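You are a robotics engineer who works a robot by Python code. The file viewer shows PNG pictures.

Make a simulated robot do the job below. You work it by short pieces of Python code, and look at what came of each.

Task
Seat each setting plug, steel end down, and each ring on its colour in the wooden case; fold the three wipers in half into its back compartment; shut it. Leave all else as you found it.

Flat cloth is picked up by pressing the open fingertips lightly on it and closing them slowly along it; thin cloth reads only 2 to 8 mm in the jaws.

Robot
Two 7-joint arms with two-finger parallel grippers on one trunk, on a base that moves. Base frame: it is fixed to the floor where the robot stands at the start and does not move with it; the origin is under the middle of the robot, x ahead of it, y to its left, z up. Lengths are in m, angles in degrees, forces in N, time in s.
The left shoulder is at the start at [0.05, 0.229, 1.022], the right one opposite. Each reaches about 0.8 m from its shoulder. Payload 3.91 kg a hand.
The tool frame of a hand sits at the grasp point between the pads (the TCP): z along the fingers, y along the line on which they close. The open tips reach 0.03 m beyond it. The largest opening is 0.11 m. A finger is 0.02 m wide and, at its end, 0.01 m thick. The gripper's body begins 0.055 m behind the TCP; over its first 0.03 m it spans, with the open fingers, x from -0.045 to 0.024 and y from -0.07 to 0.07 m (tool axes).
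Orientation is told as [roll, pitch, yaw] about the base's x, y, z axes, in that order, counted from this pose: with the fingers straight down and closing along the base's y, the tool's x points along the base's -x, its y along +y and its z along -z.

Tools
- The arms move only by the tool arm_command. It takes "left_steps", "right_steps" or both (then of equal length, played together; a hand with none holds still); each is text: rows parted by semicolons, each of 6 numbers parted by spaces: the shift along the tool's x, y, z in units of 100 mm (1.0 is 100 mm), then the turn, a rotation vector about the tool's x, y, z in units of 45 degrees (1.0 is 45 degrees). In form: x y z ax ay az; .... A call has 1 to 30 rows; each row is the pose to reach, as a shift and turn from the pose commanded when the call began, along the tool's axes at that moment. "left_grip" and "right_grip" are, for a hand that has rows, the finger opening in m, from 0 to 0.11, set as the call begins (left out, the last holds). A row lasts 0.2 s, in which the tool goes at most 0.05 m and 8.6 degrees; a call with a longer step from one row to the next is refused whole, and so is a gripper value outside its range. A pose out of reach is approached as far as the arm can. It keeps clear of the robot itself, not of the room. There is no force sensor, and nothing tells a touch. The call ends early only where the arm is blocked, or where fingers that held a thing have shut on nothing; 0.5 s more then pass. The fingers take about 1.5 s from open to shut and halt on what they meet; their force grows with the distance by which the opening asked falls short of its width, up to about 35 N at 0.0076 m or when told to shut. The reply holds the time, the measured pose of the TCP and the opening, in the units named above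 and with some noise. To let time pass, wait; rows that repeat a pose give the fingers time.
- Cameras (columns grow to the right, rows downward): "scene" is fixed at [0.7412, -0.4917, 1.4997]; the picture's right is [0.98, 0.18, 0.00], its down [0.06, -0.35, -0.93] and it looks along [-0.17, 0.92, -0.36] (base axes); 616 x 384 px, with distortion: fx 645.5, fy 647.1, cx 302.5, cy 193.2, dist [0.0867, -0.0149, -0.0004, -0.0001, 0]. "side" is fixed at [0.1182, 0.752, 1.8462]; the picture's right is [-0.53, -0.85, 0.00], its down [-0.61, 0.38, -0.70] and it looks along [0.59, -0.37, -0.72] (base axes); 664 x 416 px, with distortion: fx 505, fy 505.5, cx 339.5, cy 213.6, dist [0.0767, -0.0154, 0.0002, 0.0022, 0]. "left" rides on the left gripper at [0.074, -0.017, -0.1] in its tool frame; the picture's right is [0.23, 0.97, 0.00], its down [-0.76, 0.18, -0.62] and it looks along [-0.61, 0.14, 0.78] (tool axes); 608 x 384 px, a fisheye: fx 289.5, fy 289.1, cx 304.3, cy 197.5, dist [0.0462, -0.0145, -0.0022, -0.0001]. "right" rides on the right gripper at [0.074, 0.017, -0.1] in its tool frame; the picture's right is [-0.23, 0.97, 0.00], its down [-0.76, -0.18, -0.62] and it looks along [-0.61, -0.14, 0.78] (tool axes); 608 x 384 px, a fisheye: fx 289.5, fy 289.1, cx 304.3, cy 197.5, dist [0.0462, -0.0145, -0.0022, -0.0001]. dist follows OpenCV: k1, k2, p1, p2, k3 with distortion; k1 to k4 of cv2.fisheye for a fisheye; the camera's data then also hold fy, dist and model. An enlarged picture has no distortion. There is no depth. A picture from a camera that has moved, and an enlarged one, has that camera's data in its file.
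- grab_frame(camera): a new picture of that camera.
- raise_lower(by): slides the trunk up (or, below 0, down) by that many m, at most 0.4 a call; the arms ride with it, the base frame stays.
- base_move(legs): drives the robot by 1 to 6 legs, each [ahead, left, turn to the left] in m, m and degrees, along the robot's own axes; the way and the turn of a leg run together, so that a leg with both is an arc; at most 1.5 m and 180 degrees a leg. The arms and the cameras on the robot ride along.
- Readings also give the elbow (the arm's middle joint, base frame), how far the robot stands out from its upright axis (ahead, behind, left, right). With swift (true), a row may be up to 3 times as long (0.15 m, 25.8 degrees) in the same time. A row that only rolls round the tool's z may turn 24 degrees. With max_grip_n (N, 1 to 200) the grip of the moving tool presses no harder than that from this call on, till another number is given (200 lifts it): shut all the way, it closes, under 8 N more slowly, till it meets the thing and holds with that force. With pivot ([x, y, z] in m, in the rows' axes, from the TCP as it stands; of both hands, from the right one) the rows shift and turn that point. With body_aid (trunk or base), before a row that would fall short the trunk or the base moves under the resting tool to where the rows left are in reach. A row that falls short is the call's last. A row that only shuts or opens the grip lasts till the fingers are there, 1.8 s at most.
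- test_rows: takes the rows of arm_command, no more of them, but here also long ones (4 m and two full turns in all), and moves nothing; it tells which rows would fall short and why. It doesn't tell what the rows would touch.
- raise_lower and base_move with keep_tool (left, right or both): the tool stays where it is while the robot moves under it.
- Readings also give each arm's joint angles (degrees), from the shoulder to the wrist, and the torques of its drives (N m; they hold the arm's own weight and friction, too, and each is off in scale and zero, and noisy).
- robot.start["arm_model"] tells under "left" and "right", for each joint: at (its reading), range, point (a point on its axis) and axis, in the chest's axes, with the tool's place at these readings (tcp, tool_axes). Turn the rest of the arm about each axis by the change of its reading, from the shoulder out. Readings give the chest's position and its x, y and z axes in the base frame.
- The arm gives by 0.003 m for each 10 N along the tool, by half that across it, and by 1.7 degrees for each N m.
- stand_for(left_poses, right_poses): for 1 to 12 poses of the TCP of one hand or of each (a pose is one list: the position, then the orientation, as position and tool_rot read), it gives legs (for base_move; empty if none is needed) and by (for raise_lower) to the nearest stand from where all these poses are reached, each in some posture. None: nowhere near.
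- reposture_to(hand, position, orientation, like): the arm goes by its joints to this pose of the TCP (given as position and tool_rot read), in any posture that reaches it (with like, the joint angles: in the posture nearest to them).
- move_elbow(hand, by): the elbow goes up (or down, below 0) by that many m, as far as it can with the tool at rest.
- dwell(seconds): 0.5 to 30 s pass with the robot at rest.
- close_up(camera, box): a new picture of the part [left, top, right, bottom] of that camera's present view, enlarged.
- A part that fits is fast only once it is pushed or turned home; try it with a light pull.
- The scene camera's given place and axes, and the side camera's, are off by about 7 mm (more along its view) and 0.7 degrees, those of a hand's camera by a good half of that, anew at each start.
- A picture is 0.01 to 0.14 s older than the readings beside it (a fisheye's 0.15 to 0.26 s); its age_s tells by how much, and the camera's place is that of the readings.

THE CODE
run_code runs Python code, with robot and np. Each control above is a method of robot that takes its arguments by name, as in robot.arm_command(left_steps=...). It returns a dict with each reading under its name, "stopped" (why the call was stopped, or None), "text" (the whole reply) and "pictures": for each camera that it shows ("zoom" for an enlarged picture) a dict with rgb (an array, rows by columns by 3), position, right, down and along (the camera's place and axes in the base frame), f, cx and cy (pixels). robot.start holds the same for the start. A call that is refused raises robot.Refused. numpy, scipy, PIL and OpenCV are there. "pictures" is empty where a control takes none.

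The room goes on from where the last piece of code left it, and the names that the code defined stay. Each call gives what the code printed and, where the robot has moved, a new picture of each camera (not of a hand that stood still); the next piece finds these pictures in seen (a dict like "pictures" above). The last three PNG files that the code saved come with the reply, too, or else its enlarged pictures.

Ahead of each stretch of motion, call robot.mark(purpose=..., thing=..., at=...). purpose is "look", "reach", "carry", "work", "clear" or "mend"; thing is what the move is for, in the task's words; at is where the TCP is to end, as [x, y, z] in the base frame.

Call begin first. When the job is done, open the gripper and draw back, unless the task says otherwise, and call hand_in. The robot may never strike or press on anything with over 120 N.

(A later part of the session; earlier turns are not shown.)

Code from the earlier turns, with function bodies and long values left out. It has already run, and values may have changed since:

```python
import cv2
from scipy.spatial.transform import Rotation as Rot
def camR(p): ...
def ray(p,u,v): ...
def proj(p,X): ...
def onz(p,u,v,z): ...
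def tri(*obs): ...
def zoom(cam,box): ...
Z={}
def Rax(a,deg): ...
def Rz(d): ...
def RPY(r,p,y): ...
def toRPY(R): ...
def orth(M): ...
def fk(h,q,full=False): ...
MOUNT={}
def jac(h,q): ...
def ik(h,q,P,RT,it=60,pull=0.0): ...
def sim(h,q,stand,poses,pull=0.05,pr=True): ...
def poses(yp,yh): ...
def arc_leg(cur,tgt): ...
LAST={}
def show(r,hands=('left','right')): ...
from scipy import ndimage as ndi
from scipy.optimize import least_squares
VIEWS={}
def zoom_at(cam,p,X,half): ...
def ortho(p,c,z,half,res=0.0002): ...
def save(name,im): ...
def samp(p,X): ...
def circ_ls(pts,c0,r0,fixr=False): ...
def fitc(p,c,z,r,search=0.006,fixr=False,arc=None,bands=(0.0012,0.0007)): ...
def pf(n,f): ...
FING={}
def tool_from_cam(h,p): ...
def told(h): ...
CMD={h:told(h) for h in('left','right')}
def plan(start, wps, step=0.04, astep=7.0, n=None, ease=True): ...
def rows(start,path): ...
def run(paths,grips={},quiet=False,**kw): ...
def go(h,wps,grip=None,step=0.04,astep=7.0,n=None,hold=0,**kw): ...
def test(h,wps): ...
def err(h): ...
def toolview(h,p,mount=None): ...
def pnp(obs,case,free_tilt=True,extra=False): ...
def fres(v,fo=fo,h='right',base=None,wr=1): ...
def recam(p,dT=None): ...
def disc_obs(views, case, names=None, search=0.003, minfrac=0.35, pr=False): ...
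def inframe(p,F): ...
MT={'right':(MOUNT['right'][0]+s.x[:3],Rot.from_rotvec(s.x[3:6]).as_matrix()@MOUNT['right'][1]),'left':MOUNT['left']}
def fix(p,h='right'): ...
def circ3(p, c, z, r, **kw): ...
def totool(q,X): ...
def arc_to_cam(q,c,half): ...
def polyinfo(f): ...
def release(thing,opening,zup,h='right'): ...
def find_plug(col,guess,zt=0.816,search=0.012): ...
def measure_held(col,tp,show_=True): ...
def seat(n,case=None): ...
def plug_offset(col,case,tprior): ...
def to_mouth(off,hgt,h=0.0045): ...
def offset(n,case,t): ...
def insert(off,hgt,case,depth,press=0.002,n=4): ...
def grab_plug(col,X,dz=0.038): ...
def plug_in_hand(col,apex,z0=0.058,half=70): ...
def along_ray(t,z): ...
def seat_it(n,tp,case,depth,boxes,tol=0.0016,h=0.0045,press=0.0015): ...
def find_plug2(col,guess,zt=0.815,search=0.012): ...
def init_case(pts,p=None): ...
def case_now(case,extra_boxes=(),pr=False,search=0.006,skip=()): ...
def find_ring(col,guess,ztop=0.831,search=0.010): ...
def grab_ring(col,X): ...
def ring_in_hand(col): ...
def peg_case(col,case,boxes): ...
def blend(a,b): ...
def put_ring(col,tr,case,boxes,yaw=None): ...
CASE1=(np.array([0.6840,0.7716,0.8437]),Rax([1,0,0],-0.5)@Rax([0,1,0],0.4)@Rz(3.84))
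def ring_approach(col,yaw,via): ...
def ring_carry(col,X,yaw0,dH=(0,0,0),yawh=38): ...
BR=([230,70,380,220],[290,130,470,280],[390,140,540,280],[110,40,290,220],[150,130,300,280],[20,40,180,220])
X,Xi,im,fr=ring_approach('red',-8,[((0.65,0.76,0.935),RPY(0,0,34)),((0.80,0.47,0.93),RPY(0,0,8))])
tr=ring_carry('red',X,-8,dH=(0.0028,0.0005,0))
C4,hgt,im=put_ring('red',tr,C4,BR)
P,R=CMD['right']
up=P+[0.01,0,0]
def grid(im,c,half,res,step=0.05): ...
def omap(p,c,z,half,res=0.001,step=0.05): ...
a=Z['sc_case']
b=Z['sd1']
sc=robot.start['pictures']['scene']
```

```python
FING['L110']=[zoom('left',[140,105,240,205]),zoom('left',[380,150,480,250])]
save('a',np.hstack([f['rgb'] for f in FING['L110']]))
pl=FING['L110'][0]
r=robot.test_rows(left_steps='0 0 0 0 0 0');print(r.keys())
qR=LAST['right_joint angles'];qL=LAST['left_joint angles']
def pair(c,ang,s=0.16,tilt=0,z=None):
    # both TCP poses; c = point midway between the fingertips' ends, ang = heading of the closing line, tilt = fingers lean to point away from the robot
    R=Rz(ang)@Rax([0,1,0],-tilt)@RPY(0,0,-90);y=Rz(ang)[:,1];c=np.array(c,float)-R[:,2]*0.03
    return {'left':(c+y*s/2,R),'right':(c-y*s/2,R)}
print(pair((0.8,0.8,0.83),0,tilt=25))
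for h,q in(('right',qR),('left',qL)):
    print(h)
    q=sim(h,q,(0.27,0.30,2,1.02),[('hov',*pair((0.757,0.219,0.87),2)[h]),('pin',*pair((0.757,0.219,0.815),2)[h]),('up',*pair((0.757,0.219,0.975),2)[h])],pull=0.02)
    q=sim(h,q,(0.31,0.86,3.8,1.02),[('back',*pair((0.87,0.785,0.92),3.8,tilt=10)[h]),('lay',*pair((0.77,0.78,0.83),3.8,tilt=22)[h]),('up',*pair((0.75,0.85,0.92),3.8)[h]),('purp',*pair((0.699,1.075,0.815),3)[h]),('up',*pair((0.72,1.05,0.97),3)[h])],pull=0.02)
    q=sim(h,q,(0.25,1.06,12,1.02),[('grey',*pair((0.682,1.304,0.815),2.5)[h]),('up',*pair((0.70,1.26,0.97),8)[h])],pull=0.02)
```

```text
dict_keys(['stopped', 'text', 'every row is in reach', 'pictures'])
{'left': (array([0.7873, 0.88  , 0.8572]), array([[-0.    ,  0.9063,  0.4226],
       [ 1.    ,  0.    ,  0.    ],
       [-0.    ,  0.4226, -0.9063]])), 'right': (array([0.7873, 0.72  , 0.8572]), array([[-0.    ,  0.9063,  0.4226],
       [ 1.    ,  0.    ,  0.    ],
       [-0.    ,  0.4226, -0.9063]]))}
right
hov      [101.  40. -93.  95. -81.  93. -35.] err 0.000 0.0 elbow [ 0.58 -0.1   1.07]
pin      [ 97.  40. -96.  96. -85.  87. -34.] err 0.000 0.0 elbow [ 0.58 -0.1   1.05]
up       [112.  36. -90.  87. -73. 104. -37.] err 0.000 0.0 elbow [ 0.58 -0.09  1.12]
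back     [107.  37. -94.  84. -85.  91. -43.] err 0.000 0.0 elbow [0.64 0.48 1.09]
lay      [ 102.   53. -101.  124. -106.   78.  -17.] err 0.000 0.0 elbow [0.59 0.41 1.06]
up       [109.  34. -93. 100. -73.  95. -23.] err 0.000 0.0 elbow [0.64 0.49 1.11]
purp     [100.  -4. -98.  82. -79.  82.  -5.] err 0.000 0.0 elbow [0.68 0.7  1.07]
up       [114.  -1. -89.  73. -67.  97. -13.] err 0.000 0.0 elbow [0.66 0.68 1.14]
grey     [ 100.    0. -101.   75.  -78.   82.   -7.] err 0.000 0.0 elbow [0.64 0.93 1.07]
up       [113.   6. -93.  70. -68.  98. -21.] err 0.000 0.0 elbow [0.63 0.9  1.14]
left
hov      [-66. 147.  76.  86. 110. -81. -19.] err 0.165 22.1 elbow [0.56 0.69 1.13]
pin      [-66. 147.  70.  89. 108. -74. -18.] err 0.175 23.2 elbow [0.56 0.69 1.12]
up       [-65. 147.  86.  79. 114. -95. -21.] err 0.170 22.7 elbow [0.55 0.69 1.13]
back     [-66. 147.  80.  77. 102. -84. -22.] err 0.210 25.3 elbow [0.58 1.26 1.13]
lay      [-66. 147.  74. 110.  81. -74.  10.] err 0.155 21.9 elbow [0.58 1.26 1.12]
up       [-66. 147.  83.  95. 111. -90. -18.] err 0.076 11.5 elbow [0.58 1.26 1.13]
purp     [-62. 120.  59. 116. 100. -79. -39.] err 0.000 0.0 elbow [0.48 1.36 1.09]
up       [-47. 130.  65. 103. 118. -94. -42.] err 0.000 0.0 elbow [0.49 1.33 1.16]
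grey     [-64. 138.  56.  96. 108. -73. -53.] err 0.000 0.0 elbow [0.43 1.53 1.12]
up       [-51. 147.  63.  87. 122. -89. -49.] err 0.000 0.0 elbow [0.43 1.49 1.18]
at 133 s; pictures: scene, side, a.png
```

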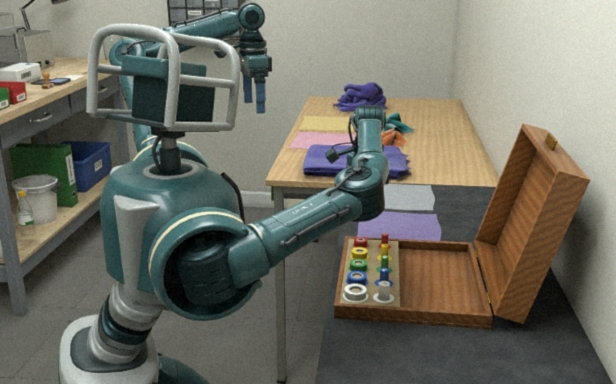

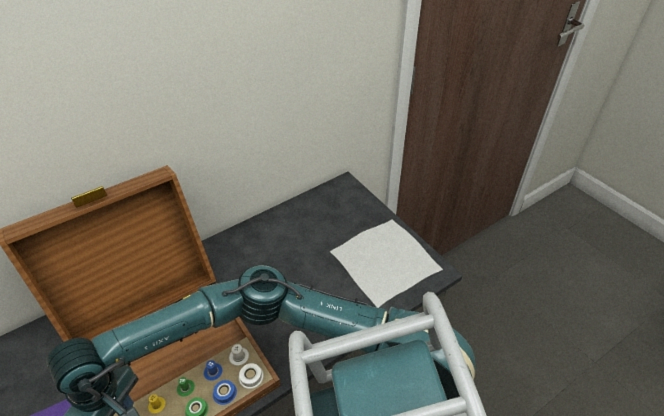

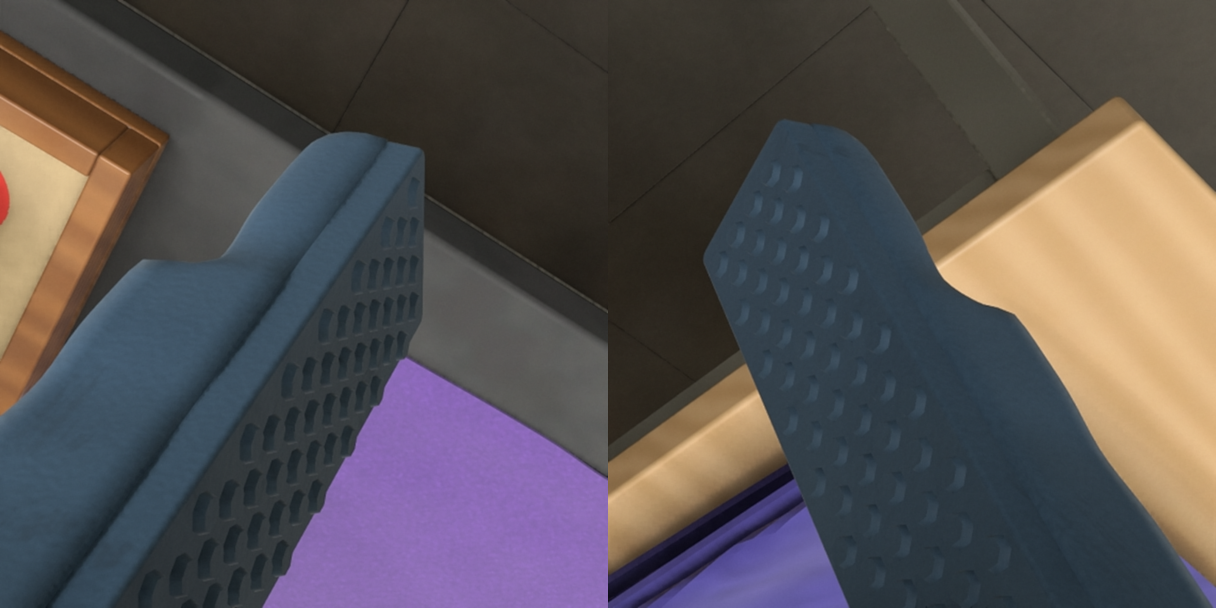

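```python
MOUNT['left']=(np.array([0.0746,-0.0165,-0.0998]),MOUNT['left'][1])
foL=[(FING['L110'][0],(423,149),(.01,-.055)),(FING['L110'][0],(421,318),(-.01,-.055)),(FING['L110'][1],(172,121),(.01,.055)),(FING['L110'][1],(95,259),(-.01,.055))]
sL=least_squares(lambda v:fres(np.r_[v,0.00077,0.0005],fo=foL,h='left'),np.zeros(6),x_scale=1e-3);print(sL.x[:3]*1000,np.degrees(sL.x[3:6]),np.round(sL.fun*1000,2))
MT['left']=(MOUNT['left'][0]+sL.x[:3],Rot.from_rotvec(sL.x[3:6]).as_matrix()@MOUNT['left'][1])
ST=(0.27,0.30,2,1.02);C=np.array([ST[0],ST[1],ST[3]]);RC=Rz(ST[2])
Pl,Rl=pair((0.74,0.235,0.95),2)['left']
q1,e,ea=ik('left',[105,30,-93,90,99,-95,-60],RC.T@(Pl-C),RC.T@Rl);print(q1,e,ea)
for u in np.linspace(0,1,9):
    qq=np.array(qL)*(1-u)+q1*u;P,R,pts,_=fk('left',qq,True);print(np.round(RC@P+C,2),'z-axis',np.round(RC@R[:,2],2),'elbow',np.round(RC@pts[3]+C,2))
q=sim('left',q1,ST,[('hov',*pair((0.757,0.219,0.87),2)['left']),('pin',*pair((0.757,0.219,0.815),2)['left']),('up',*pair((0.757,0.219,0.975),2)['left'])],pull=0.02);h='left'
q=sim(h,q,(0.31,0.86,3.8,1.02),[('back',*pair((0.87,0.785,0.92),3.8,tilt=10)[h]),('lay',*pair((0.77,0.78,0.83),3.8,tilt=22)[h]),('up',*pair((0.75,0.85,0.92),3.8)[h]),('purp',*pair((0.699,1.075,0.815),3)[h]),('up',*pair((0.72,1.05,0.97),3)[h])],pull=0.02)
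q=sim(h,q,(0.25,1.06,12,1.02),[('grey',*pair((0.682,1.304,0.815),2.5)[h]),('up',*pair((0.70,1.26,0.97),8)[h])],pull=0.02)
sd=robot.start['pictures']['side']
print('door/wall foot',onz(sd,440,252,0),onz(sd,515,210,0),onz(sd,575,178,0),onz(sd,660,212,0))
```

```text
[ 0.7973 -4.1534 -2.2614] [ 0.1842  0.0223 -0.225 ] [ 0.04  0.03 -0.05 -0.01 -0.01  0.02  0.03 -0.04  0.06  0.01 -0.08]
[109.8058  10.7381 -90.0698  77.791  108.3604 -97.5301 -21.7364] 8.885715350313485e-09 1.2103641751478471e-06
[0.54 0.7  1.16] z-axis [-0.  0. -1.] elbow [0.26 0.74 1.25]
[0.54 0.76 1.11] z-axis [ 0.11 -0.25 -0.96] elbow [0.25 0.79 1.17]
[0.57 0.78 1.05] z-axis [ 0.15 -0.46 -0.88] elbow [0.27 0.83 1.09]
[0.62 0.76 1.  ] z-axis [ 0.11 -0.61 -0.78] elbow [0.32 0.84 1.03]
[0.67 0.69 0.96] z-axis [ 0.01 -0.68 -0.73] elbow [0.39 0.83 0.99]
[0.72 0.59 0.95] z-axis [-0.12 -0.65 -0.75] elbow [0.48 0.79 0.98]
[0.75 0.49 0.96] z-axis [-0.2  -0.52 -0.83] elbow [0.55 0.73 1.01]
[0.75 0.39 0.97] z-axis [-0.17 -0.29 -0.94] elbow [0.59 0.66 1.06]
[0.74 0.31 0.98] z-axis [ 0. -0. -1.] elbow [0.6  0.58 1.12]
hov      [103.   8. -95.  76. 103. -90. -22.] err 0.000 0.0 elbow [0.61 0.56 1.09]
pin      [ 98.   8. -98.  78.  99. -85. -21.] err 0.000 0.0 elbow [0.62 0.57 1.06]
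up       [ 112.    5.  -90.   68.  110. -100.  -26.] err 0.000 0.0 elbow [0.6  0.55 1.14]
back     [107.   1. -96.  61.  99. -89. -31.] err 0.000 0.0 elbow [0.64 1.1  1.11]
lay      [ 107.   10. -104.  102.   81.  -76.    5.] err 0.000 0.0 elbow [0.64 1.14 1.1 ]
up       [111.  21. -95.  93. 110. -91. -18.] err 0.000 0.0 elbow [0.62 1.2  1.13]
purp     [ 105.   62. -105.  116.   95.  -86.  -38.] err 0.000 0.0 elbow [0.48 1.37 1.06]
up       [ 119.   52.  -96.  103.  111. -103.  -38.] err 0.000 0.0 elbow [0.51 1.34 1.12]
grey     [ 102.   46. -103.   96.   98.  -84.  -51.] err 0.000 0.0 elbow [0.43 1.55 1.06]
up       [ 116.   37.  -96.   87.  110. -100.  -43.] err 0.000 0.0 elbow [0.45 1.51 1.13]
door/wall foot [ 1.1782 -0.4609  0.    ] [ 1.1963 -0.9607  0.    ] [ 1.2054 -1.4038  0.    ] [ 0.8172 -1.5473  0.    ]
at 133 s; pictures: none, as the robot has not moved
```

```python
def drive(tgt):
    b={h:told(h) for h in CMD}
    r=robot.base_move(legs=[arc_leg(LAST['robot x, y, heading'],tgt)]);show(r)
    if r['stopped']: print(r['text'])
    for h in CMD:
        P1,R1=told(h);P0,R0_=b[h];D=R1@R0_.T;CMD[h]=(P1+D@(CMD[h][0]-P0),D@CMD[h][1])
    return r
def go2(wps,grip=None,step=0.04,astep=7.0,n=None,hold=0,**kw):
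    N=n or max(len(plan(CMD[h],[w[h] for w in wps],step,astep)) for h in CMD)
    paths={}
    for h in ('left','right'):
        p=plan(CMD[h],[w[h] for w in wps],step,astep,N);paths[h]=p+[p[-1]]*hold
    return run(paths,{h:grip for h in paths},**kw)
def test2(wps,step=0.04):
    N=max(len(plan(CMD[h],[w[h] for w in wps],step)) for h in CMD)
    t=robot.test_rows(**{h+'_steps':rows(CMD[h],plan(CMD[h],[w[h] for w in wps],step,7.0,N)) for h in CMD});print(t['text'])
CMD['left']=told('left')
W=pair((0.757,0.219,0.817),2,s=0.165)
robot.mark(purpose='reach',thing='white wiper',at=[float(x) for x in W['right'][0]])
drive((0.27,0.28,2))
hv=pair((0.757,0.219,0.90),2,s=0.165)
test('right',[hv['right']])
```

```text
t 135.6 stopped None base [0.2658, 0.2772, 2.5] chest [0.2678, 0.279, 1.0239]
  left [0.5386, 0.681, 1.1621] [0.0, 0.1, 2.7] gap 0.1102 q [15.2, 137.6, 9.5, 96.5, 141.4, -106.5, 12.1] elb [0.2571, 0.715, 1.252] tq [3.33, 6.47, 3.83, -3.73, 0.04, 0.0, -0.04]
  right [0.739, 0.41, 0.9598] [-0.1, 0.0, 11.1] gap 0.0384 q [102.1, -10.6, -82.4, 55.1, -83.3, 101.2, -121.5] elb [0.6181, 0.1419, 1.0891] tq [14.91, 0.49, 5.25, -0.72, 0.07, 0.04, 0.03]
every row is in reach
at 136 s; pictures: scene, right, left, side
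```

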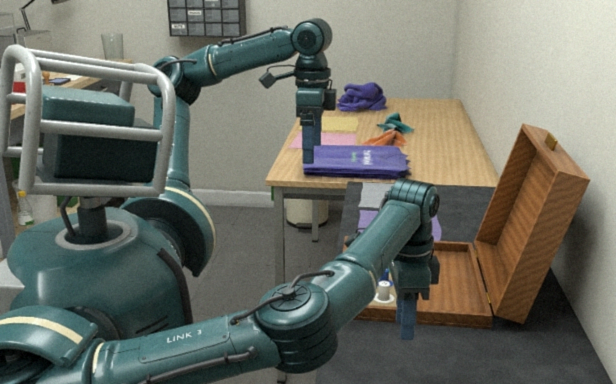

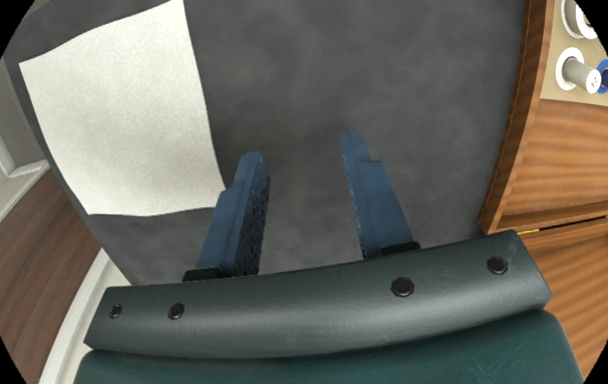

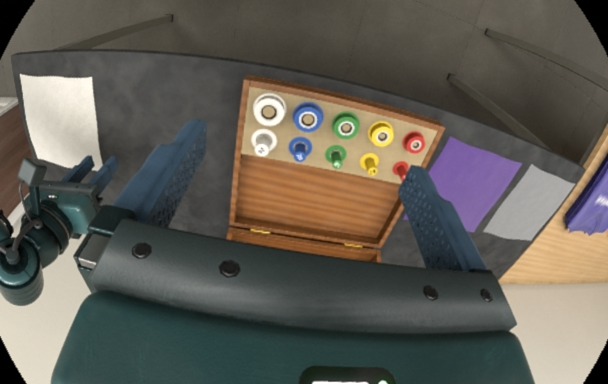

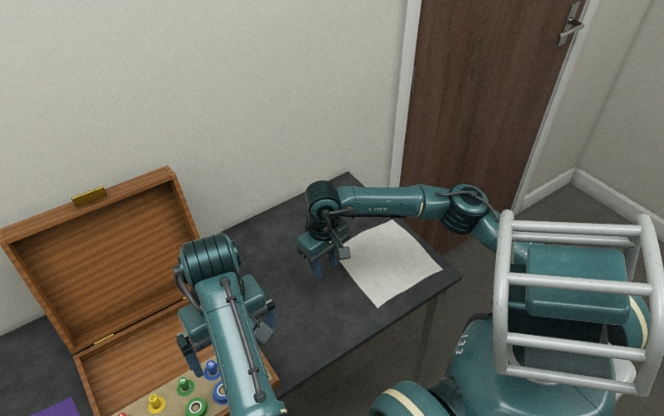

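```python
def cloth_mask(im,kind):
    f=im.astype(float);mx=f.max(2);mn=f.min(2)
    if kind=='purple': m=(f[...,2]>f[...,1]+22)&(f[...,0]>f[...,1]+4)
    elif kind=='white': m=(mn>135)&(mx-mn<30)
    else: m=(mn>115)&(mx-mn<22)
    return ndi.binary_opening(m,iterations=2)
def outline(p,c,kind,z=0.818,half=0.15,res=0.0005):
    im=ortho(p,c,z,half,res);m=cloth_mask(im,kind);lab,n=ndi.label(m)
    k=np.argmax([(lab==i).sum() for i in range(1,n+1)])+1;m=ndi.binary_fill_holes(lab==k)
    rr,cc=np.nonzero(m);X=np.c_[c[0]+half-rr*res,c[1]+half-cc*res]
    cen=X.mean(0);cor=[X[np.argmax((X-cen)@np.array(d))] for d in((1,1),(1,-1),(-1,-1),(-1,1))]
    print(kind,'centroid',cen,'area %.4f'%(len(X)*res*res),'corners FL FR NR NL',np.round(cor,4).tolist())
    out=grid(im.copy(),c,(half,half),res)
    cs,_=cv2.findContours(m.astype(np.uint8),cv2.RETR_EXTERNAL,cv2.CHAIN_APPROX_NONE);cv2.drawContours(out,cs,-1,(255,0,0),1)
    return cen,np.array(cor),X,out
c0=(0.757,0.219)
a=outline(fix(seen['right']),c0,'white');b=outline(fix(seen['left'],'left'),c0,'white');c=outline(Z['sd_r'],c0,'white')
save('a',np.hstack([a[3],b[3]]))
o=disc_obs([fix(zoom('left',[230,70,440,200]),'left')],CASE1,search=0.01);pnp(o,CASE1)
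```

```text
white centroid [0.7624 0.2148] area 0.0447 corners FL FR NR NL [[0.8605, 0.307], [0.8705, 0.117], [0.6595, 0.108], [0.6535, 0.318]]
white centroid [0.7557 0.2095] area 0.0434 corners FL FR NR NL [[0.8545, 0.307], [0.8655, 0.1145], [0.6555, 0.105], [0.6455, 0.314]]
white centroid [0.7657 0.2128] area 0.0441 corners FL FR NR NL [[0.8625, 0.3215], [0.8705, 0.1145], [0.6615, 0.1075], [0.653, 0.3155]]
pnp T [0.6805 0.7717 0.8466] rpy [-0.12  0.51  3.48] bias mm [-0.02  0.  ] rms mm 0.140 n 9
at 136 s; pictures: a.png
```

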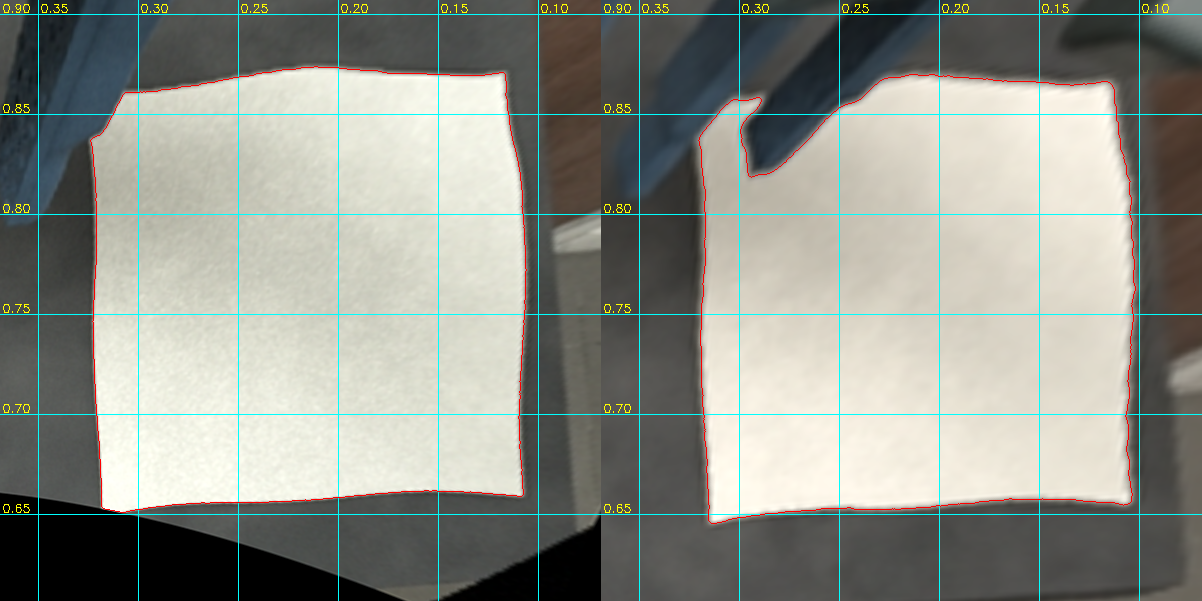

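```python
cw=np.array([0.762,0.215]);aw=2.3;S=0.165
hv=pair((*cw,0.885),aw,s=S)
r=go('right',[hv['right']],grip=0.056,astep=8.0)
Pl,Rl=pair((cw[0]-0.008,cw[1]+0.02,0.94),aw,s=S)['left']
robot.mark(purpose='reach',thing='white wiper',at=[float(x) for x in pair((*cw,0.817),aw,s=S)['left'][0]])
r=robot.reposture_to(hand='left',position=[float(x) for x in Pl],orientation=[0,0,aw-90],like=[110,11,-90,78,108,-97,-22]);show(r);print(r['text'][:300])
CMD['left']=(Pl,Rl);err('left')
```

```text
t 138.9 stopped None base [0.2657, 0.2769, 2.5] chest [0.2677, 0.2787, 1.0239]
  right [0.765, 0.1331, 0.9147] [0.0, -0.1, -87.8] gap 0.0564 q [97.4, 37.2, -85.7, 92.1, -83.8, 98.6, -34.1] elb [0.5909, -0.1079, 1.058] tq [14.32, -0.9, 6.59, -0.06, -0.05, -0.08, 0.07]
Traceback (most recent call last):
  File "code64", line 7, in <module>
    r=robot.reposture_to(hand='left',position=[float(x) for x in Pl],orientation=[0,0,aw-90],like=[110,11,-90,78,108,-97,-22]);show(r);print(r['text'][:300])
Refused: it found no way there; nothing moved
at 139 s; pictures: scene, right, side
```

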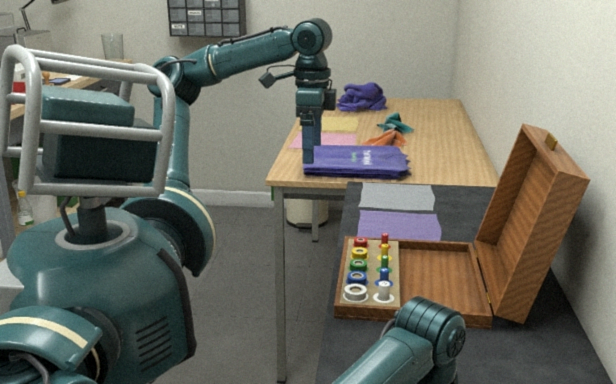

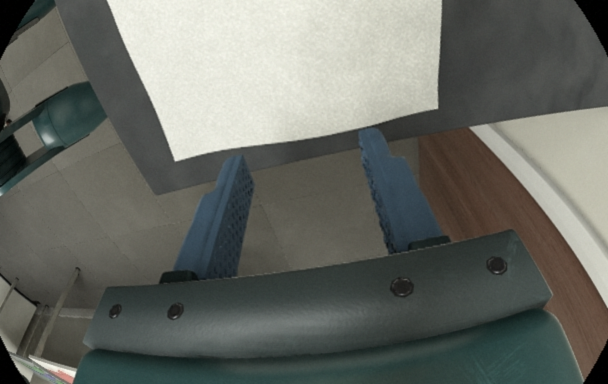

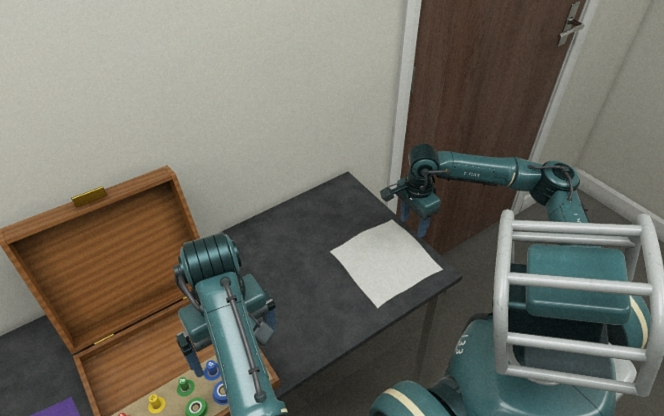

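```python
test('left',[(Pl,Rl)])
C=np.array(LAST['chest position']);RC=Rz(2.6);qL=LAST['left_joint angles']
def jpath(h,q0,P,R,like):
    q1,e,ea=ik(h,like,RC.T@(np.array(P)-C),RC.T@R)
    ps=np.array([RC@fk(h,np.array(q0)*(1-u)+q1*u)[0]+C for u in np.linspace(0,1,21)])
    d=ps[-1]-ps[0];t=np.clip((ps-ps[0])@d/(d@d),0,1);dev=np.linalg.norm(ps-ps[0]-t[:,None]*d,axis=1).max()
    print(np.round(P,2),np.round(q1),'e %.3f dev %.3f minz %.3f maxx %.2f'%(e,dev,ps[:,2].min(),ps[:,0].max()))
for P in [Pl,(0.72,0.40,0.98),(0.70,0.45,1.0),(0.68,0.50,1.02),(0.66,0.55,1.04)]:
    jpath('left',qL,P,Rl,[115,25,-90,90,110,-100,-25])
```

```text
left hand would fall short: row 10, 11, 12, 13, 14 (row 10: joint 2 at its end (1 is at the shoulder); short by 0.008 m and 2.0 degrees; another posture of the arm reaches the last pose; with body_aid the robot looks for a place from which the rows are in reach)
[0.75 0.32 0.97] [109.  13. -93.  77. 108. -96. -26.] e 0.000 dev 0.195 minz 0.947 maxx 0.75
[0.72 0.4  0.98] [111.  29. -92.  92. 109. -97. -26.] e 0.000 dev 0.169 minz 0.961 maxx 0.72
[0.7  0.45 1.  ] [ 113.   38.  -91.   98.  111. -101.  -28.] e 0.000 dev 0.156 minz 0.976 maxx 0.70
[0.68 0.5  1.02] [ 116.   46.  -89.  102.  112. -105.  -32.] e 0.000 dev 0.147 minz 0.990 maxx 0.68
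[0.66 0.55 1.04] [ 119.   54.  -88.  103.  113. -110.  -37.] e 0.000 dev 0.141 minz 1.004 maxx 0.66
at 139 s; pictures: scene, side
```

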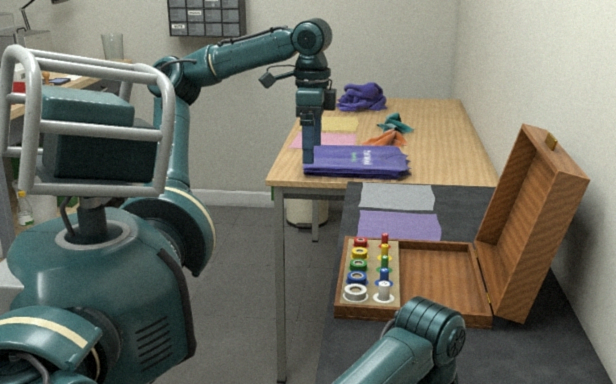

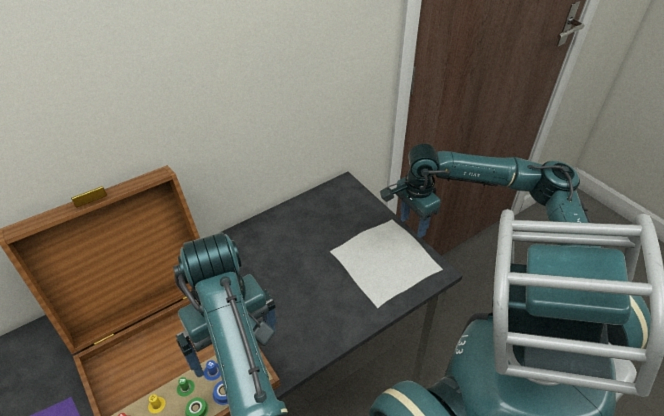

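```python
Pl=np.array([0.72,0.40,0.99])
r=robot.reposture_to(hand='left',position=[float(x) for x in Pl],orientation=[0,0,aw-90],like=[112,29,-91,91,110,-98,-27]);show(r);print(r['text'][:200])
CMD['left']=(Pl,Rl);err('left');err('right')
test2([pair((*cw,0.845),aw,s=S),pair((*cw,0.814),aw,s=S)])
```

```text
Traceback (most recent call last):
  File "code66", line 3, in <module>
    r=robot.reposture_to(hand='left',position=[float(x) for x in Pl],orientation=[0,0,aw-90],like=[112,29,-91,91,110,-98,-27]);show(r);print(r['text'][:200])
Refused: it found no way there; nothing moved
at 139 s; pictures: scene, side
```

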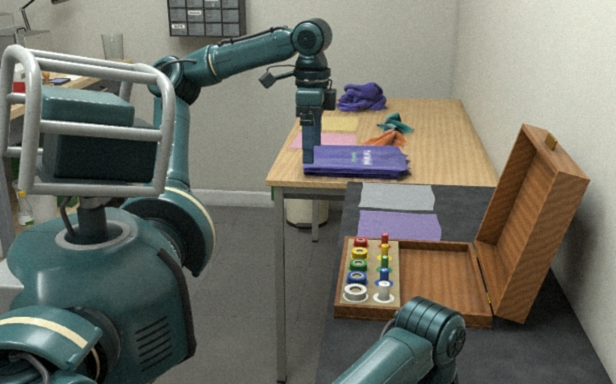

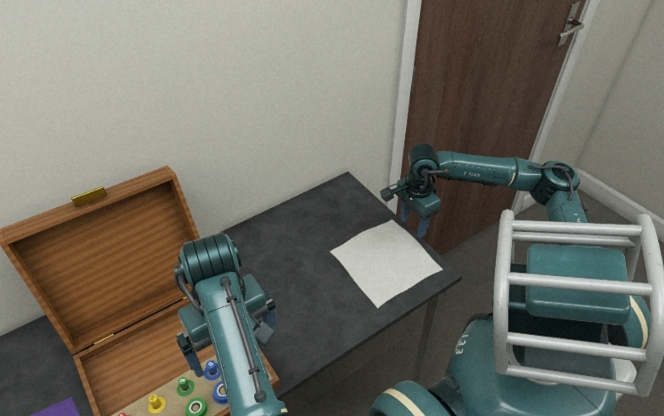

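```python
done=False
for P in [(0.72,0.40,1.06),(0.68,0.48,1.08),(0.62,0.56,1.10),(0.56,0.62,1.10)]:
    q1,e,ea=ik('left',[125,40,-85,90,120,-105,-35],RC.T@(np.array(P)-C),RC.T@Rl,pull=0.05)
    jpath('left',qL,P,Rl,q1)
    try:
        r=robot.reposture_to(hand='left',position=[float(x) for x in P],orientation=[0,0,aw-90],like=[float(x) for x in q1]);done=True;break
    except robot.Refused as ex: print('refused',ex)
if done:
    show(r);Pl=np.array(P);CMD['left']=(Pl,Rl);err('left');err('right')
    test2([pair((*cw,0.845),aw,s=S),pair((*cw,0.814),aw,s=S)])
```

```text
[0.72 0.4  1.06] [ 125.   25.  -98.   83.  120. -100.  -32.] e 0.000 dev 0.161 minz 1.005 maxx 0.72
refused it found no way there; nothing moved
[0.68 0.48 1.08] [ 131.   39. -100.   93.  123. -104.  -35.] e 0.000 dev 0.142 minz 1.021 maxx 0.68
refused it found no way there; nothing moved
[0.62 0.56 1.1 ] [ 140.   54. -103.  102.  125. -111.  -39.] e 0.000 dev 0.128 minz 1.036 maxx 0.62
refused it found no way there; nothing moved
[0.56 0.62 1.1 ] [ 159.   66. -118.  110.  128. -115.  -45.] e 0.000 dev 0.131 minz 1.037 maxx 0.57
refused it found no way there; nothing moved
at 139 s; pictures: scene, side
```

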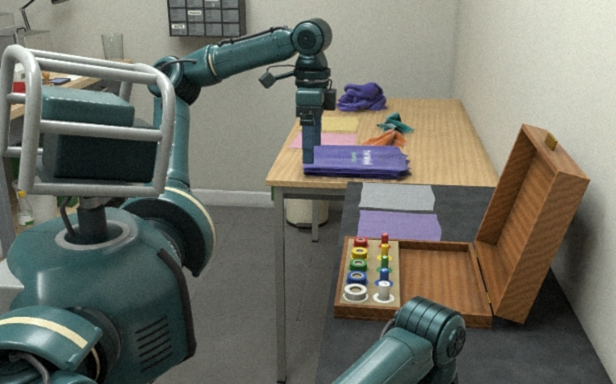

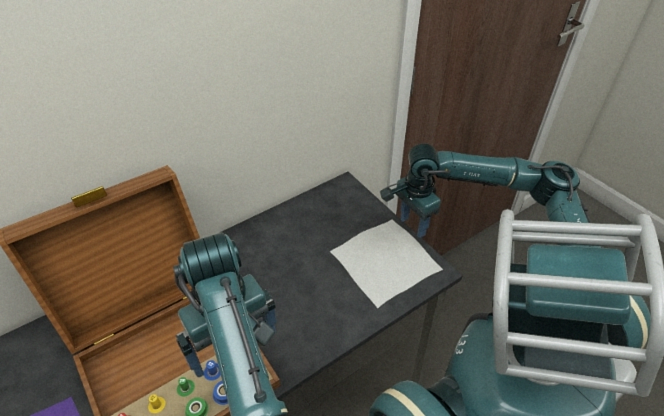

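```python
stand=(C[0],C[1],2.6,C[2]);Pf,Rf=pair((*cw,0.885),aw,s=S)['left']
for via in [[(0.50,0.78,0.95,-10)],[(0.48,0.85,0.93,-10),(0.66,0.60,0.94,-50)],[(0.52,0.72,0.93,-20)],[(0.52,0.90,0.96,0),(0.68,0.65,0.95,-40)]]:
    wp=[(np.array(v[:3]),RPY(0,0,v[3])) for v in via]+[(Pf,Rf)]
    print(via);p=plan(CMD['left'] if False else told('left'),wp)
    q=np.array(qL)
    for i,(P,R) in enumerate(p):
        q,e,ea=ik('left',q,RC.T@(P-C),RC.T@R,it=20)
        if i%5==4 or i==len(p)-1: print('  ',i,np.round(P,2),np.round(q),'%.3f'%e,np.round(RC@fk('left',q,True)[2][3]+C,2))
    print(robot.test_rows(left_steps=rows(told('left'),p))['text'])
```

```text
[(0.5, 0.78, 0.95, -10)]
   4 [0.51 0.75 1.03] [  37.  121.  -19.  112.  122. -100.    6.] 0.000 [0.22 0.77 1.16]
   9 [0.5  0.78 0.95] [ 47. 120. -41. 117. 113. -90.  -7.] 0.000 [0.2  0.78 1.13]
   14 [0.52 0.75 0.93] [ 46. 116. -39. 121. 110. -89. -11.] 0.000 [0.22 0.79 1.12]
   19 [0.56 0.68 0.92] [  37.   92.  -19.  126.  102. -104.   -4.] 0.000 [0.31 0.82 1.04]
   24 [0.63 0.55 0.92] [  72.   57.  -51.  121.   94. -115.    2.] 0.000 [0.47 0.77 0.98]
   29 [0.73 0.36 0.92] [  82.   20.  -65.   93.   83. -113.  -13.] 0.000 [0.6  0.61 0.99]
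   31 [0.76 0.3  0.91] [  85.    7.  -68.   76.   80. -110.  -24.] 0.000 [0.62 0.54 1.01]
Traceback (most recent call last):
  File "code68", line 10, in <module>
    print(robot.test_rows(left_steps=rows(told('left'),p))['text'])
          ~~~~~~~~~~~~~~~^^^^^^^^^^^^^^^^^^^^^^^^^^^^^^^^^
Refused: the rows must be a list of 1 to 30 entries
at 139 s; pictures: none, as the robot has not moved
```

```python
CMD['left']=told('left');cands=[]
for via in [[(0.54,0.68,0.98,-20)],[(0.53,0.70,0.95,-20)],[(0.55,0.66,0.96,-30)],[(0.51,0.76,0.96,-20)],[(0.54,0.74,0.97,-20)]]:
    wp=[(np.array(v[:3]),RPY(0,0,v[3])) for v in via]+[(np.array([0.70,0.42,0.94]),RPY(0,0,-72)),(Pf,Rf)]
    print(via);p=plan(CMD['left'],wp,step=0.044,astep=8);cands.append(p)
    q=np.array(qL)
    for i,(P,R) in enumerate(p):
        q,e,ea=ik('left',q,RC.T@(P-C),RC.T@R,it=20)
        if i%5==4 or i==len(p)-1: print('  ',i,np.round(P,2),np.round(q),'%.3f'%e,np.round(RC@fk('left',q,True)[2][3]+C,2))
    print(robot.test_rows(left_steps=rows(CMD['left'],p))['text'])
```

```text
[(0.54, 0.68, 0.98, -20)]
   4 [0.54 0.68 0.99] [ 23. 119.  -7. 123. 122. -90.   5.] 0.000 [0.26 0.78 1.17]
   9 [0.61 0.57 0.96] [-19. 130.  28. 121. 125. -74.  -9.] 0.000 [0.38 0.74 1.22]
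   14 [0.72 0.38 0.93] [-66. 147.  78.  95. 110. -87. -14.] 0.046 [0.55 0.67 1.13]
   17 [0.76 0.3  0.92] [-66. 147.  77.  85. 111. -83. -22.] 0.155 [0.55 0.67 1.13]
left hand would fall short: row 15, 16, 17, 18 (row 15: joint 1, 2 at its end (1 is at the shoulder); short by 0.039 m and 5.0 degrees; another posture of the arm reaches the last pose; with body_aid the robot looks for a place from which the rows are in reach)
[(0.53, 0.7, 0.95, -20)]
   4 [0.53 0.7  0.98] [ 30. 118. -16. 123. 119. -90.   7.] 0.000 [0.24 0.78 1.16]
   9 [0.56 0.65 0.95] [  5. 109.   8. 126. 114. -89.  -2.] 0.000 [0.3  0.8  1.13]
   14 [0.67 0.47 0.94] [-38. 147.  45. 110. 128. -70. -16.] 0.000 [0.48 0.67 1.23]
   19 [0.75 0.31 0.92] [-66. 147.  77.  86. 111. -84. -21.] 0.135 [0.55 0.67 1.13]
   20 [0.76 0.3  0.92] [-66. 147.  77.  85. 111. -83. -22.] 0.155 [0.55 0.67 1.13]
left hand would fall short: row 17, 18, 19, 20, 21 (row 17: joint 1, 2 at its end (1 is at the shoulder); short by 0.013 m and 1.0 degrees; another posture of the arm reaches the last pose; with body_aid the robot looks for a place from which the rows are in reach)
[(0.55, 0.66, 0.96, -30)]
   4 [0.55 0.67 0.98] [ 18. 118.  -3. 124. 121. -88.   3.] 0.000 [0.27 0.78 1.17]
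   9 [0.6  0.58 0.95] [-16. 127.  25. 123. 123. -75. -10.] 0.000 [0.37 0.75 1.21]
   14 [0.71 0.41 0.94] [-59. 147.  69.  99. 116. -82. -14.] 0.020 [0.54 0.67 1.16]
   18 [0.76 0.3  0.92] [-66. 147.  77.  85. 111. -83. -22.] 0.155 [0.55 0.67 1.13]
left hand would fall short: row 15, 16, 17, 18, 19 (row 15: joint 1, 2 at its end (1 is at the shoulder); short by 0.011 m and 1.0 degrees; another posture of the arm reaches the last pose; with body_aid the robot looks for a place from which the rows are in reach)
[(0.51, 0.76, 0.96, -20)]
   4 [0.51 0.75 0.99] [ 43. 118. -27. 117. 116. -97.  -3.] 0.000 [0.22 0.78 1.14]
   9 [0.53 0.72 0.95] [ 41. 108. -26. 122. 111. -96. -13.] 0.000 [0.25 0.8  1.1 ]
   14 [0.63 0.54 0.95] [  81.   57.  -57.  118.   99. -115.    3.] 0.000 [0.48 0.77 1.01]
   19 [0.72 0.37 0.93] [  86.   22.  -67.   93.   87. -112.  -11.] 0.000 [0.6  0.62 1.01]
   22 [0.76 0.3  0.92] [  87.    8.  -71.   76.   83. -108.  -24.] 0.000 [0.62 0.55 1.02]
left hand would fall short: row 19, 20, 21, 22, 23 (row 19: joint 1, 2 at its end (1 is at the shoulder); short by 0.013 m and 1.0 degrees; another posture of the arm reaches the last pose; with body_aid the robot looks for a place from which the rows are in reach)
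[(0.54, 0.74, 0.97, -20)]
   4 [0.54 0.74 0.99] [ 30. 116. -17. 115. 117. -94.  -2.] 0.000 [0.24 0.79 1.15]
   9 [0.58 0.67 0.96] [  4. 109.   9. 121. 113. -92.  -9.] 0.000 [0.31 0.8  1.13]
   14 [0.67 0.47 0.95] [-37. 147.  43. 110. 129. -69. -17.] 0.000 [0.47 0.68 1.23]
   19 [0.75 0.31 0.92] [-66. 147.  77.  86. 111. -84. -21.] 0.134 [0.55 0.67 1.13]
   20 [0.76 0.3  0.92] [-66. 147.  77.  85. 111. -83. -22.] 0.155 [0.55 0.67 1.13]
left hand would fall short: row 17, 18, 19, 20, 21 (row 17: joint 1, 2 at its end (1 is at the shoulder); short by 0.01 m and 1.0 degrees; another posture of the arm reaches the last pose; with body_aid the robot looks for a place from which the rows are in reach)
at 139 s; pictures: scene, side
```

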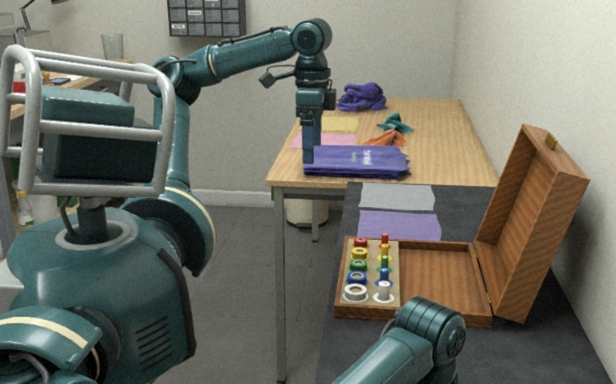

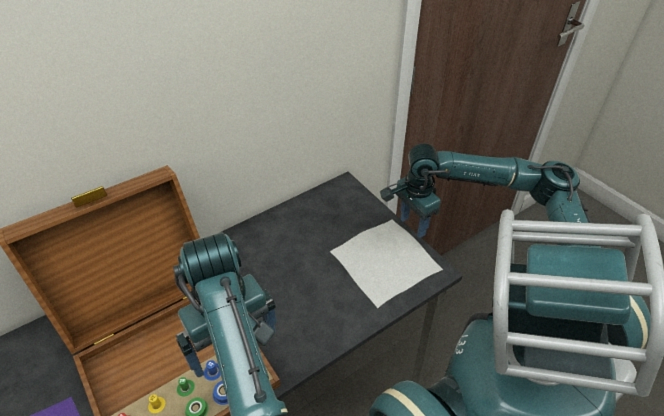

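```python
cands={}
def tryp(name,p):
    t=robot.test_rows(left_steps=rows(CMD['left'],p))['text'];cands[name]=p
    tips=np.array([P+R[:,2]*0.03 for P,R in p]);print(name,len(p),'min tip z %.3f'%tips[:-3,2].min(),t[:110])
for j,like in enumerate([[100,10,-85,78,100,-100,-25],[112,10,-105,78,105,-85,-25]]):
    q1,e,ea=ik('left',like,RC.T@(Pf+[0,0,0.02]-C),RC.T@Rf)
    wp=[]
    for u in np.linspace(0,1,7)[1:]:
        P,R=fk('left',np.array(qL)*(1-u)+q1*u);wp.append((RC@P+C,RC@R))
    tryp('joint%d'%j,plan(CMD['left'],wp,step=0.044,astep=8))
for j,via in enumerate([[(0.50,0.80,0.94,0,0,-15)],[(0.48,0.85,0.93,0,0,-15)],[(0.58,0.70,0.96,-35,0,-25)],[(0.60,0.68,0.96,-25,-25,-25)],[(0.60,0.72,0.97,0,-40,-20)],[(0.60,0.66,0.96,-45,0,-25)]]):
    wp=[(np.array(v[:3]),Rax([1,0,0],v[3])@Rax([0,1,0],v[4])@RPY(0,0,v[5])) for v in via]
    v=via[-1];wp+=[(np.array([0.70,0.45,0.94]),Rax([1,0,0],v[3]*.6)@Rax([0,1,0],v[4]*.6)@RPY(0,0,-65)),(Pf,Rf)]
    tryp('via%d'%j,plan(CMD['left'],wp,step=0.044,astep=8))
```

```text
joint0 20 min tip z 0.889 every row is in reach
joint1 21 min tip z 0.904 every row is in reach
via0 27 min tip z 0.901 every row is in reach
Traceback (most recent call last):
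  File "code70", line 15, in <module>
    tryp('via%d'%j,plan(CMD['left'],wp,step=0.044,astep=8))
    ~~~~^^^^^^^^^^^^^^^^^^^^^^^^^^^^^^^^^^^^^^^^^^^^^^^^^^^
  File "code70", line 4, in tryp
    t=robot.test_rows(left_steps=rows(CMD['left'],p))['text'];cands[name]=p
      ~~~~~~~~~~~~~~~^^^^^^^^^^^^^^^^^^^^^^^^^^^^^^^^
Refused: the rows must be a list of 1 to 30 entries
at 139 s; pictures: scene, side
```

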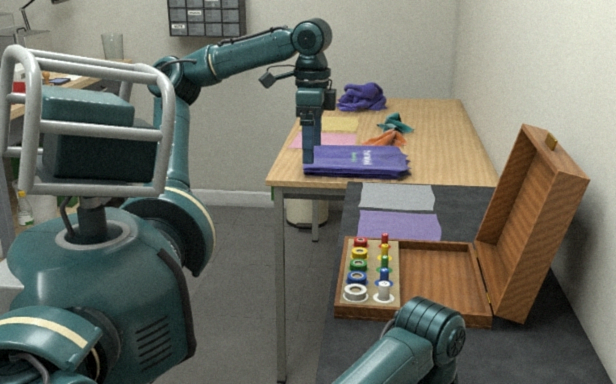

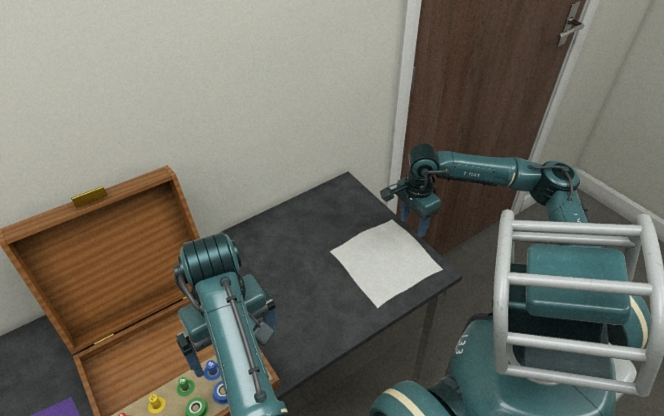

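```python
def hand_pts(P,R,gap):
    p=[]
    for sy in(-1,1):
        for sx in(-1,1):
            p+=[(sx*.01,sy*gap/2,.03),(sx*.01,sy*(gap/2+.01),.03),(sx*.012,sy*(gap/2+.02),.0)]
        p+=[(-.045,sy*.07,-.055),(.024,sy*.07,-.055),(-.05,sy*.06,-.13),(.095,sy*.035,-.085),(.095,sy*.035,-.12)]
    return np.array(p)@R.T+P
q1,e,ea=ik('left',[112,10,-105,78,105,-85,-25],RC.T@(Pf+[0,0,0.02]-C),RC.T@Rf)
Pf,Rf=pair((*cw,0.885),aw,s=S)['left']
wp=[]
for u in np.linspace(0,1,7)[1:-1]:
    P,R=fk('left',np.array(qL)*(1-u)+q1*u);wp.append((RC@P+C+[0,0,0.035*np.sin(np.pi*u)],RC@R))
wp.append((Pf,Rf))
p=plan(CMD['left'],wp,step=0.042,astep=7.5);p=p+[p[-1]]*3
for i,(P,R) in enumerate(p[:-3]):
    hp=hand_pts(P,R,0.08 if i>3 else 0.11);print(i,np.round(P,2),'low %.3f maxx %.2f'%(hp[:,2].min(),hp[:,0].max()))
t=robot.test_rows(left_steps=rows(CMD['left'],p))['text'];print(t)
if t.startswith('every'):
    r=run({'left':p},{'left':0.056});err('left');err('right')
```

```text
0 [0.54 0.7  1.16] low 1.122 maxx 0.59
1 [0.54 0.74 1.14] low 1.098 maxx 0.58
2 [0.54 0.76 1.12] low 1.071 maxx 0.58
3 [0.55 0.76 1.09] low 1.039 maxx 0.59
4 [0.57 0.76 1.06] low 1.007 maxx 0.61
5 [0.6  0.75 1.03] low 0.976 maxx 0.65
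6 [0.63 0.74 1.01] low 0.954 maxx 0.68
7 [0.65 0.71 0.99] low 0.935 maxx 0.71
8 [0.68 0.67 0.98] low 0.922 maxx 0.74
9 [0.7  0.64 0.97] low 0.915 maxx 0.77
10 [0.72 0.6  0.97] low 0.910 maxx 0.80
11 [0.73 0.56 0.96] low 0.906 maxx 0.82
12 [0.74 0.52 0.96] low 0.904 maxx 0.84
13 [0.75 0.48 0.96] low 0.902 maxx 0.85
14 [0.75 0.45 0.95] low 0.902 maxx 0.86
15 [0.76 0.41 0.95] low 0.903 maxx 0.86
16 [0.76 0.38 0.95] low 0.902 maxx 0.86
17 [0.76 0.36 0.94] low 0.900 maxx 0.85
18 [0.76 0.34 0.94] low 0.897 maxx 0.85
19 [0.76 0.32 0.93] low 0.893 maxx 0.84
20 [0.76 0.3  0.92] low 0.888 maxx 0.83
21 [0.76 0.3  0.92] low 0.885 maxx 0.83
left hand would fall short: row 17, 18, 19, 20, 21, 22, 23, 24, 25 (row 17: joint 1, 2 at its end (1 is at the shoulder); short by 0.03 m and 7.0 degrees; another posture of the arm reaches the last pose; with body_aid the robot looks for a place from which the rows are in reach)
at 139 s; pictures: scene, side
```

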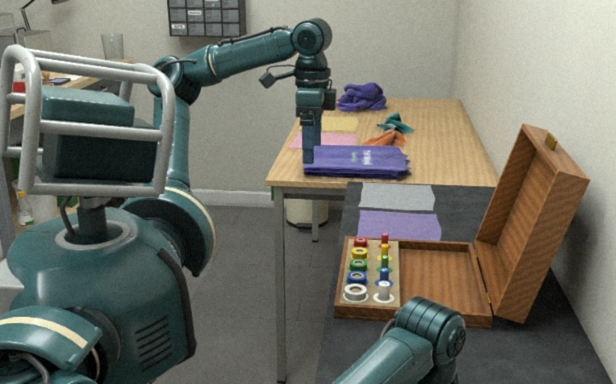

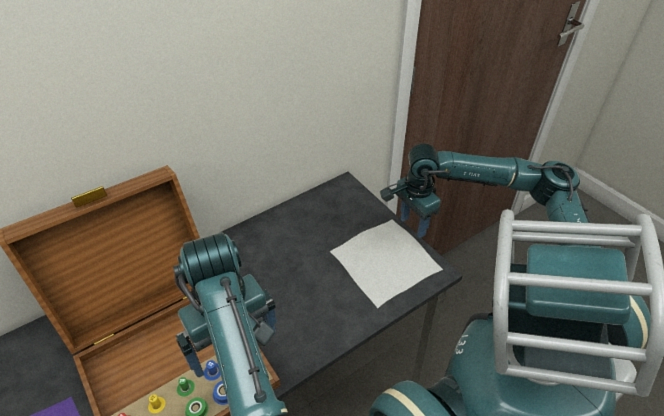

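```python
def mk(dz,dy,extra=0):
    wp=[]
    for u,z_,y_ in zip(np.linspace(0,1,7)[1:-1],dz,dy):
        P,R=fk('left',np.array(qL)*(1-u)+q1*u);wp.append((RC@P+C+[0,y_,z_+extra],RC@R))
    wp.append((Pf,Rf));return plan(CMD['left'],wp,step=0.042,astep=7.5)
best=None
for dz,dy in [([-0.03,-0.04,0.015,0.03,0.02],[0.01,0.02,0.02,0.01,0]),([-0.04,-0.05,0.015,0.03,0.02],[0.03,0.05,0.04,0.02,0])]:
    res=[robot.test_rows(left_steps=rows(CMD['left'],mk(dz,dy,e)))['text'][:22] for e in(0,0.02,0.035)]
    p=mk(dz,dy);hp=np.vstack([hand_pts(P,R,0.08) for P,R in p]);over=(hp[:,0]>0.57)&(hp[:,1]>0.58)
    print(res,len(p),'lowest over the case %.3f'%hp[over,2].min())
    if best is None and res[0].startswith('every') and res[1].startswith('every') and hp[over,2].min()>0.898: best=p
if best:
    r=run({'left':best+[best[-1]]*3},{'left':0.056});err('left');err('right')
```

```text
['every row is in reach', 'every row is in reach', 'every row is in reach'] 23 lowest over the case 0.900
['every row is in reach', 'every row is in reach', 'every row is in reach'] 25 lowest over the case 0.895
t 144.1 stopped None base [0.2657, 0.2769, 2.5] chest [0.2676, 0.2787, 1.024]
  left [0.7585, 0.2974, 0.9152] [-0.2, 0.0, -87.7] gap 0.0568 q [91.1, 8.8, -76.1, 75.9, 87.8, -103.9, -23.3] elb [0.615, 0.552, 1.034] tq [13.69, 0.19, 5.95, 1.01, 0.05, 0.01, -0.05]
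  told-cmd mm [-1.65 -0.86  0.4 ] deg [-0.08  0.28 -0.04] rpy [ -0.29  -0.07 -87.74]
  told-cmd mm [-0.25  1.59  0.02] deg [-0.17 -0.    0.01] rpy [ -0.    -0.17 -87.69]
at 144 s; pictures: scene, left, side
```

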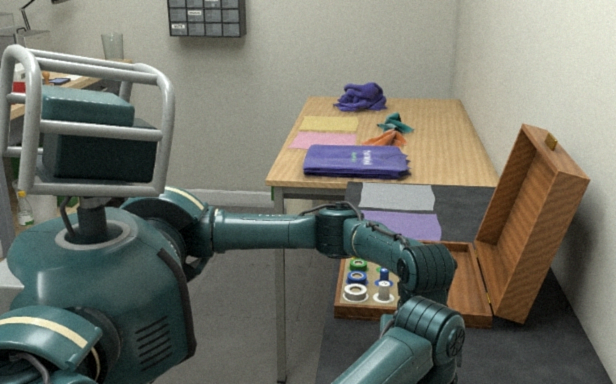

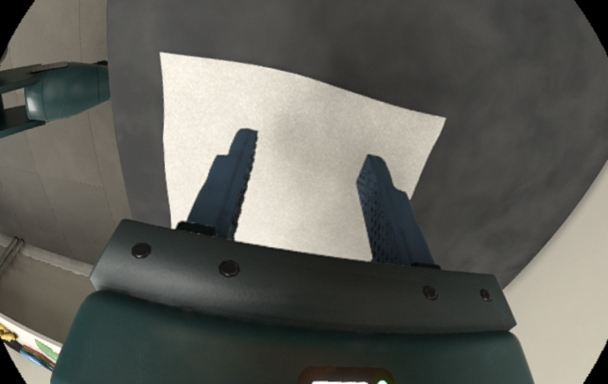

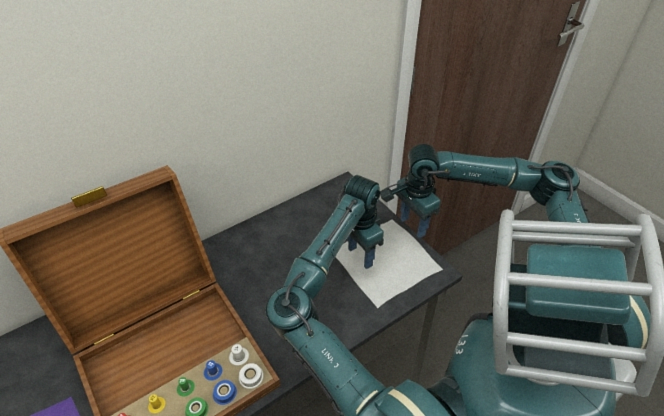

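```python
def snap(h): return fix(robot.grab_frame(camera=h)['pictures'][h],h)
def edge_scan(p,c,ang,ys,kind,z=0.818,span=0.135):
    # along the closing direction at offsets ys: outermost cloth points
    ex,ey=Rz(ang)[:,0],Rz(ang)[:,1];xs=np.arange(-span,span,0.0004);out=[]
    for y in ys:
        X=np.r_[c,z]+xs[:,None]*ex+y*ey;col,ok=samp(p,X)
        f=col;mx=f.max(1);mn=f.min(1)
        m={'purple':(f[:,2]>f[:,1]+18)&(f[:,0]>f[:,1]+2),'white':(mn>125)&(mx-mn<45),'grey':(mn>105)&(mx-mn<28)}[kind]
        m=ndi.binary_opening(m&ok,iterations=8)
        if m.any(): out.append((y,xs[m].min(),xs[m].max()))
    return np.array(out)
pl,pr=snap('left'),snap('right')
for h,p,ys in(('left',pl,np.arange(0.03,0.101,0.01)),('right',pr,np.arange(-0.10,-0.029,0.01))):
    e=edge_scan(p,cw,aw,ys,'white');print(h,'tool at',Rz(aw).T@(p['tool'][0]-np.r_[cw,0]));print(np.c_[e,e[:,1:].mean(1),e[:,2]-e[:,1]])
save('a',np.hstack([omap(pl,cw,0.818,(0.15,0.15),0.0005),omap(pr,cw,0.818,(0.15,0.15),0.0005)]))
```

```text
left tool at [-0.0017  0.0817  0.9154]
[[ 0.03   -0.1138  0.1066 -0.0036  0.2204]
 [ 0.04   -0.1138  0.1054 -0.0042  0.2192]
 [ 0.05   -0.113   0.1042 -0.0044  0.2172]
 [ 0.06   -0.1126  0.1034 -0.0046  0.216 ]
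 [ 0.07   -0.1126  0.1026 -0.005   0.2152]
 [ 0.08   -0.1134  0.1022 -0.0056  0.2156]
 [ 0.09   -0.1146  0.103  -0.0058  0.2176]
 [ 0.1    -0.1158  0.1022 -0.0068  0.218 ]]
right tool at [-0.0002 -0.0809  0.915 ]
[[-0.1    -0.0362  0.0534  0.0086  0.0896]
 [-0.09   -0.1118  0.0966 -0.0076  0.2084]
 [-0.08   -0.1106  0.0966 -0.007   0.2072]
 [-0.07   -0.1094  0.097  -0.0062  0.2064]
 [-0.06   -0.1086  0.0982 -0.0052  0.2068]
 [-0.05   -0.1082  0.099  -0.0046  0.2072]
 [-0.04   -0.1082  0.1002 -0.004   0.2084]
 [-0.03   -0.1086  0.1014 -0.0036  0.21  ]]
at 144 s; pictures: a.png
```

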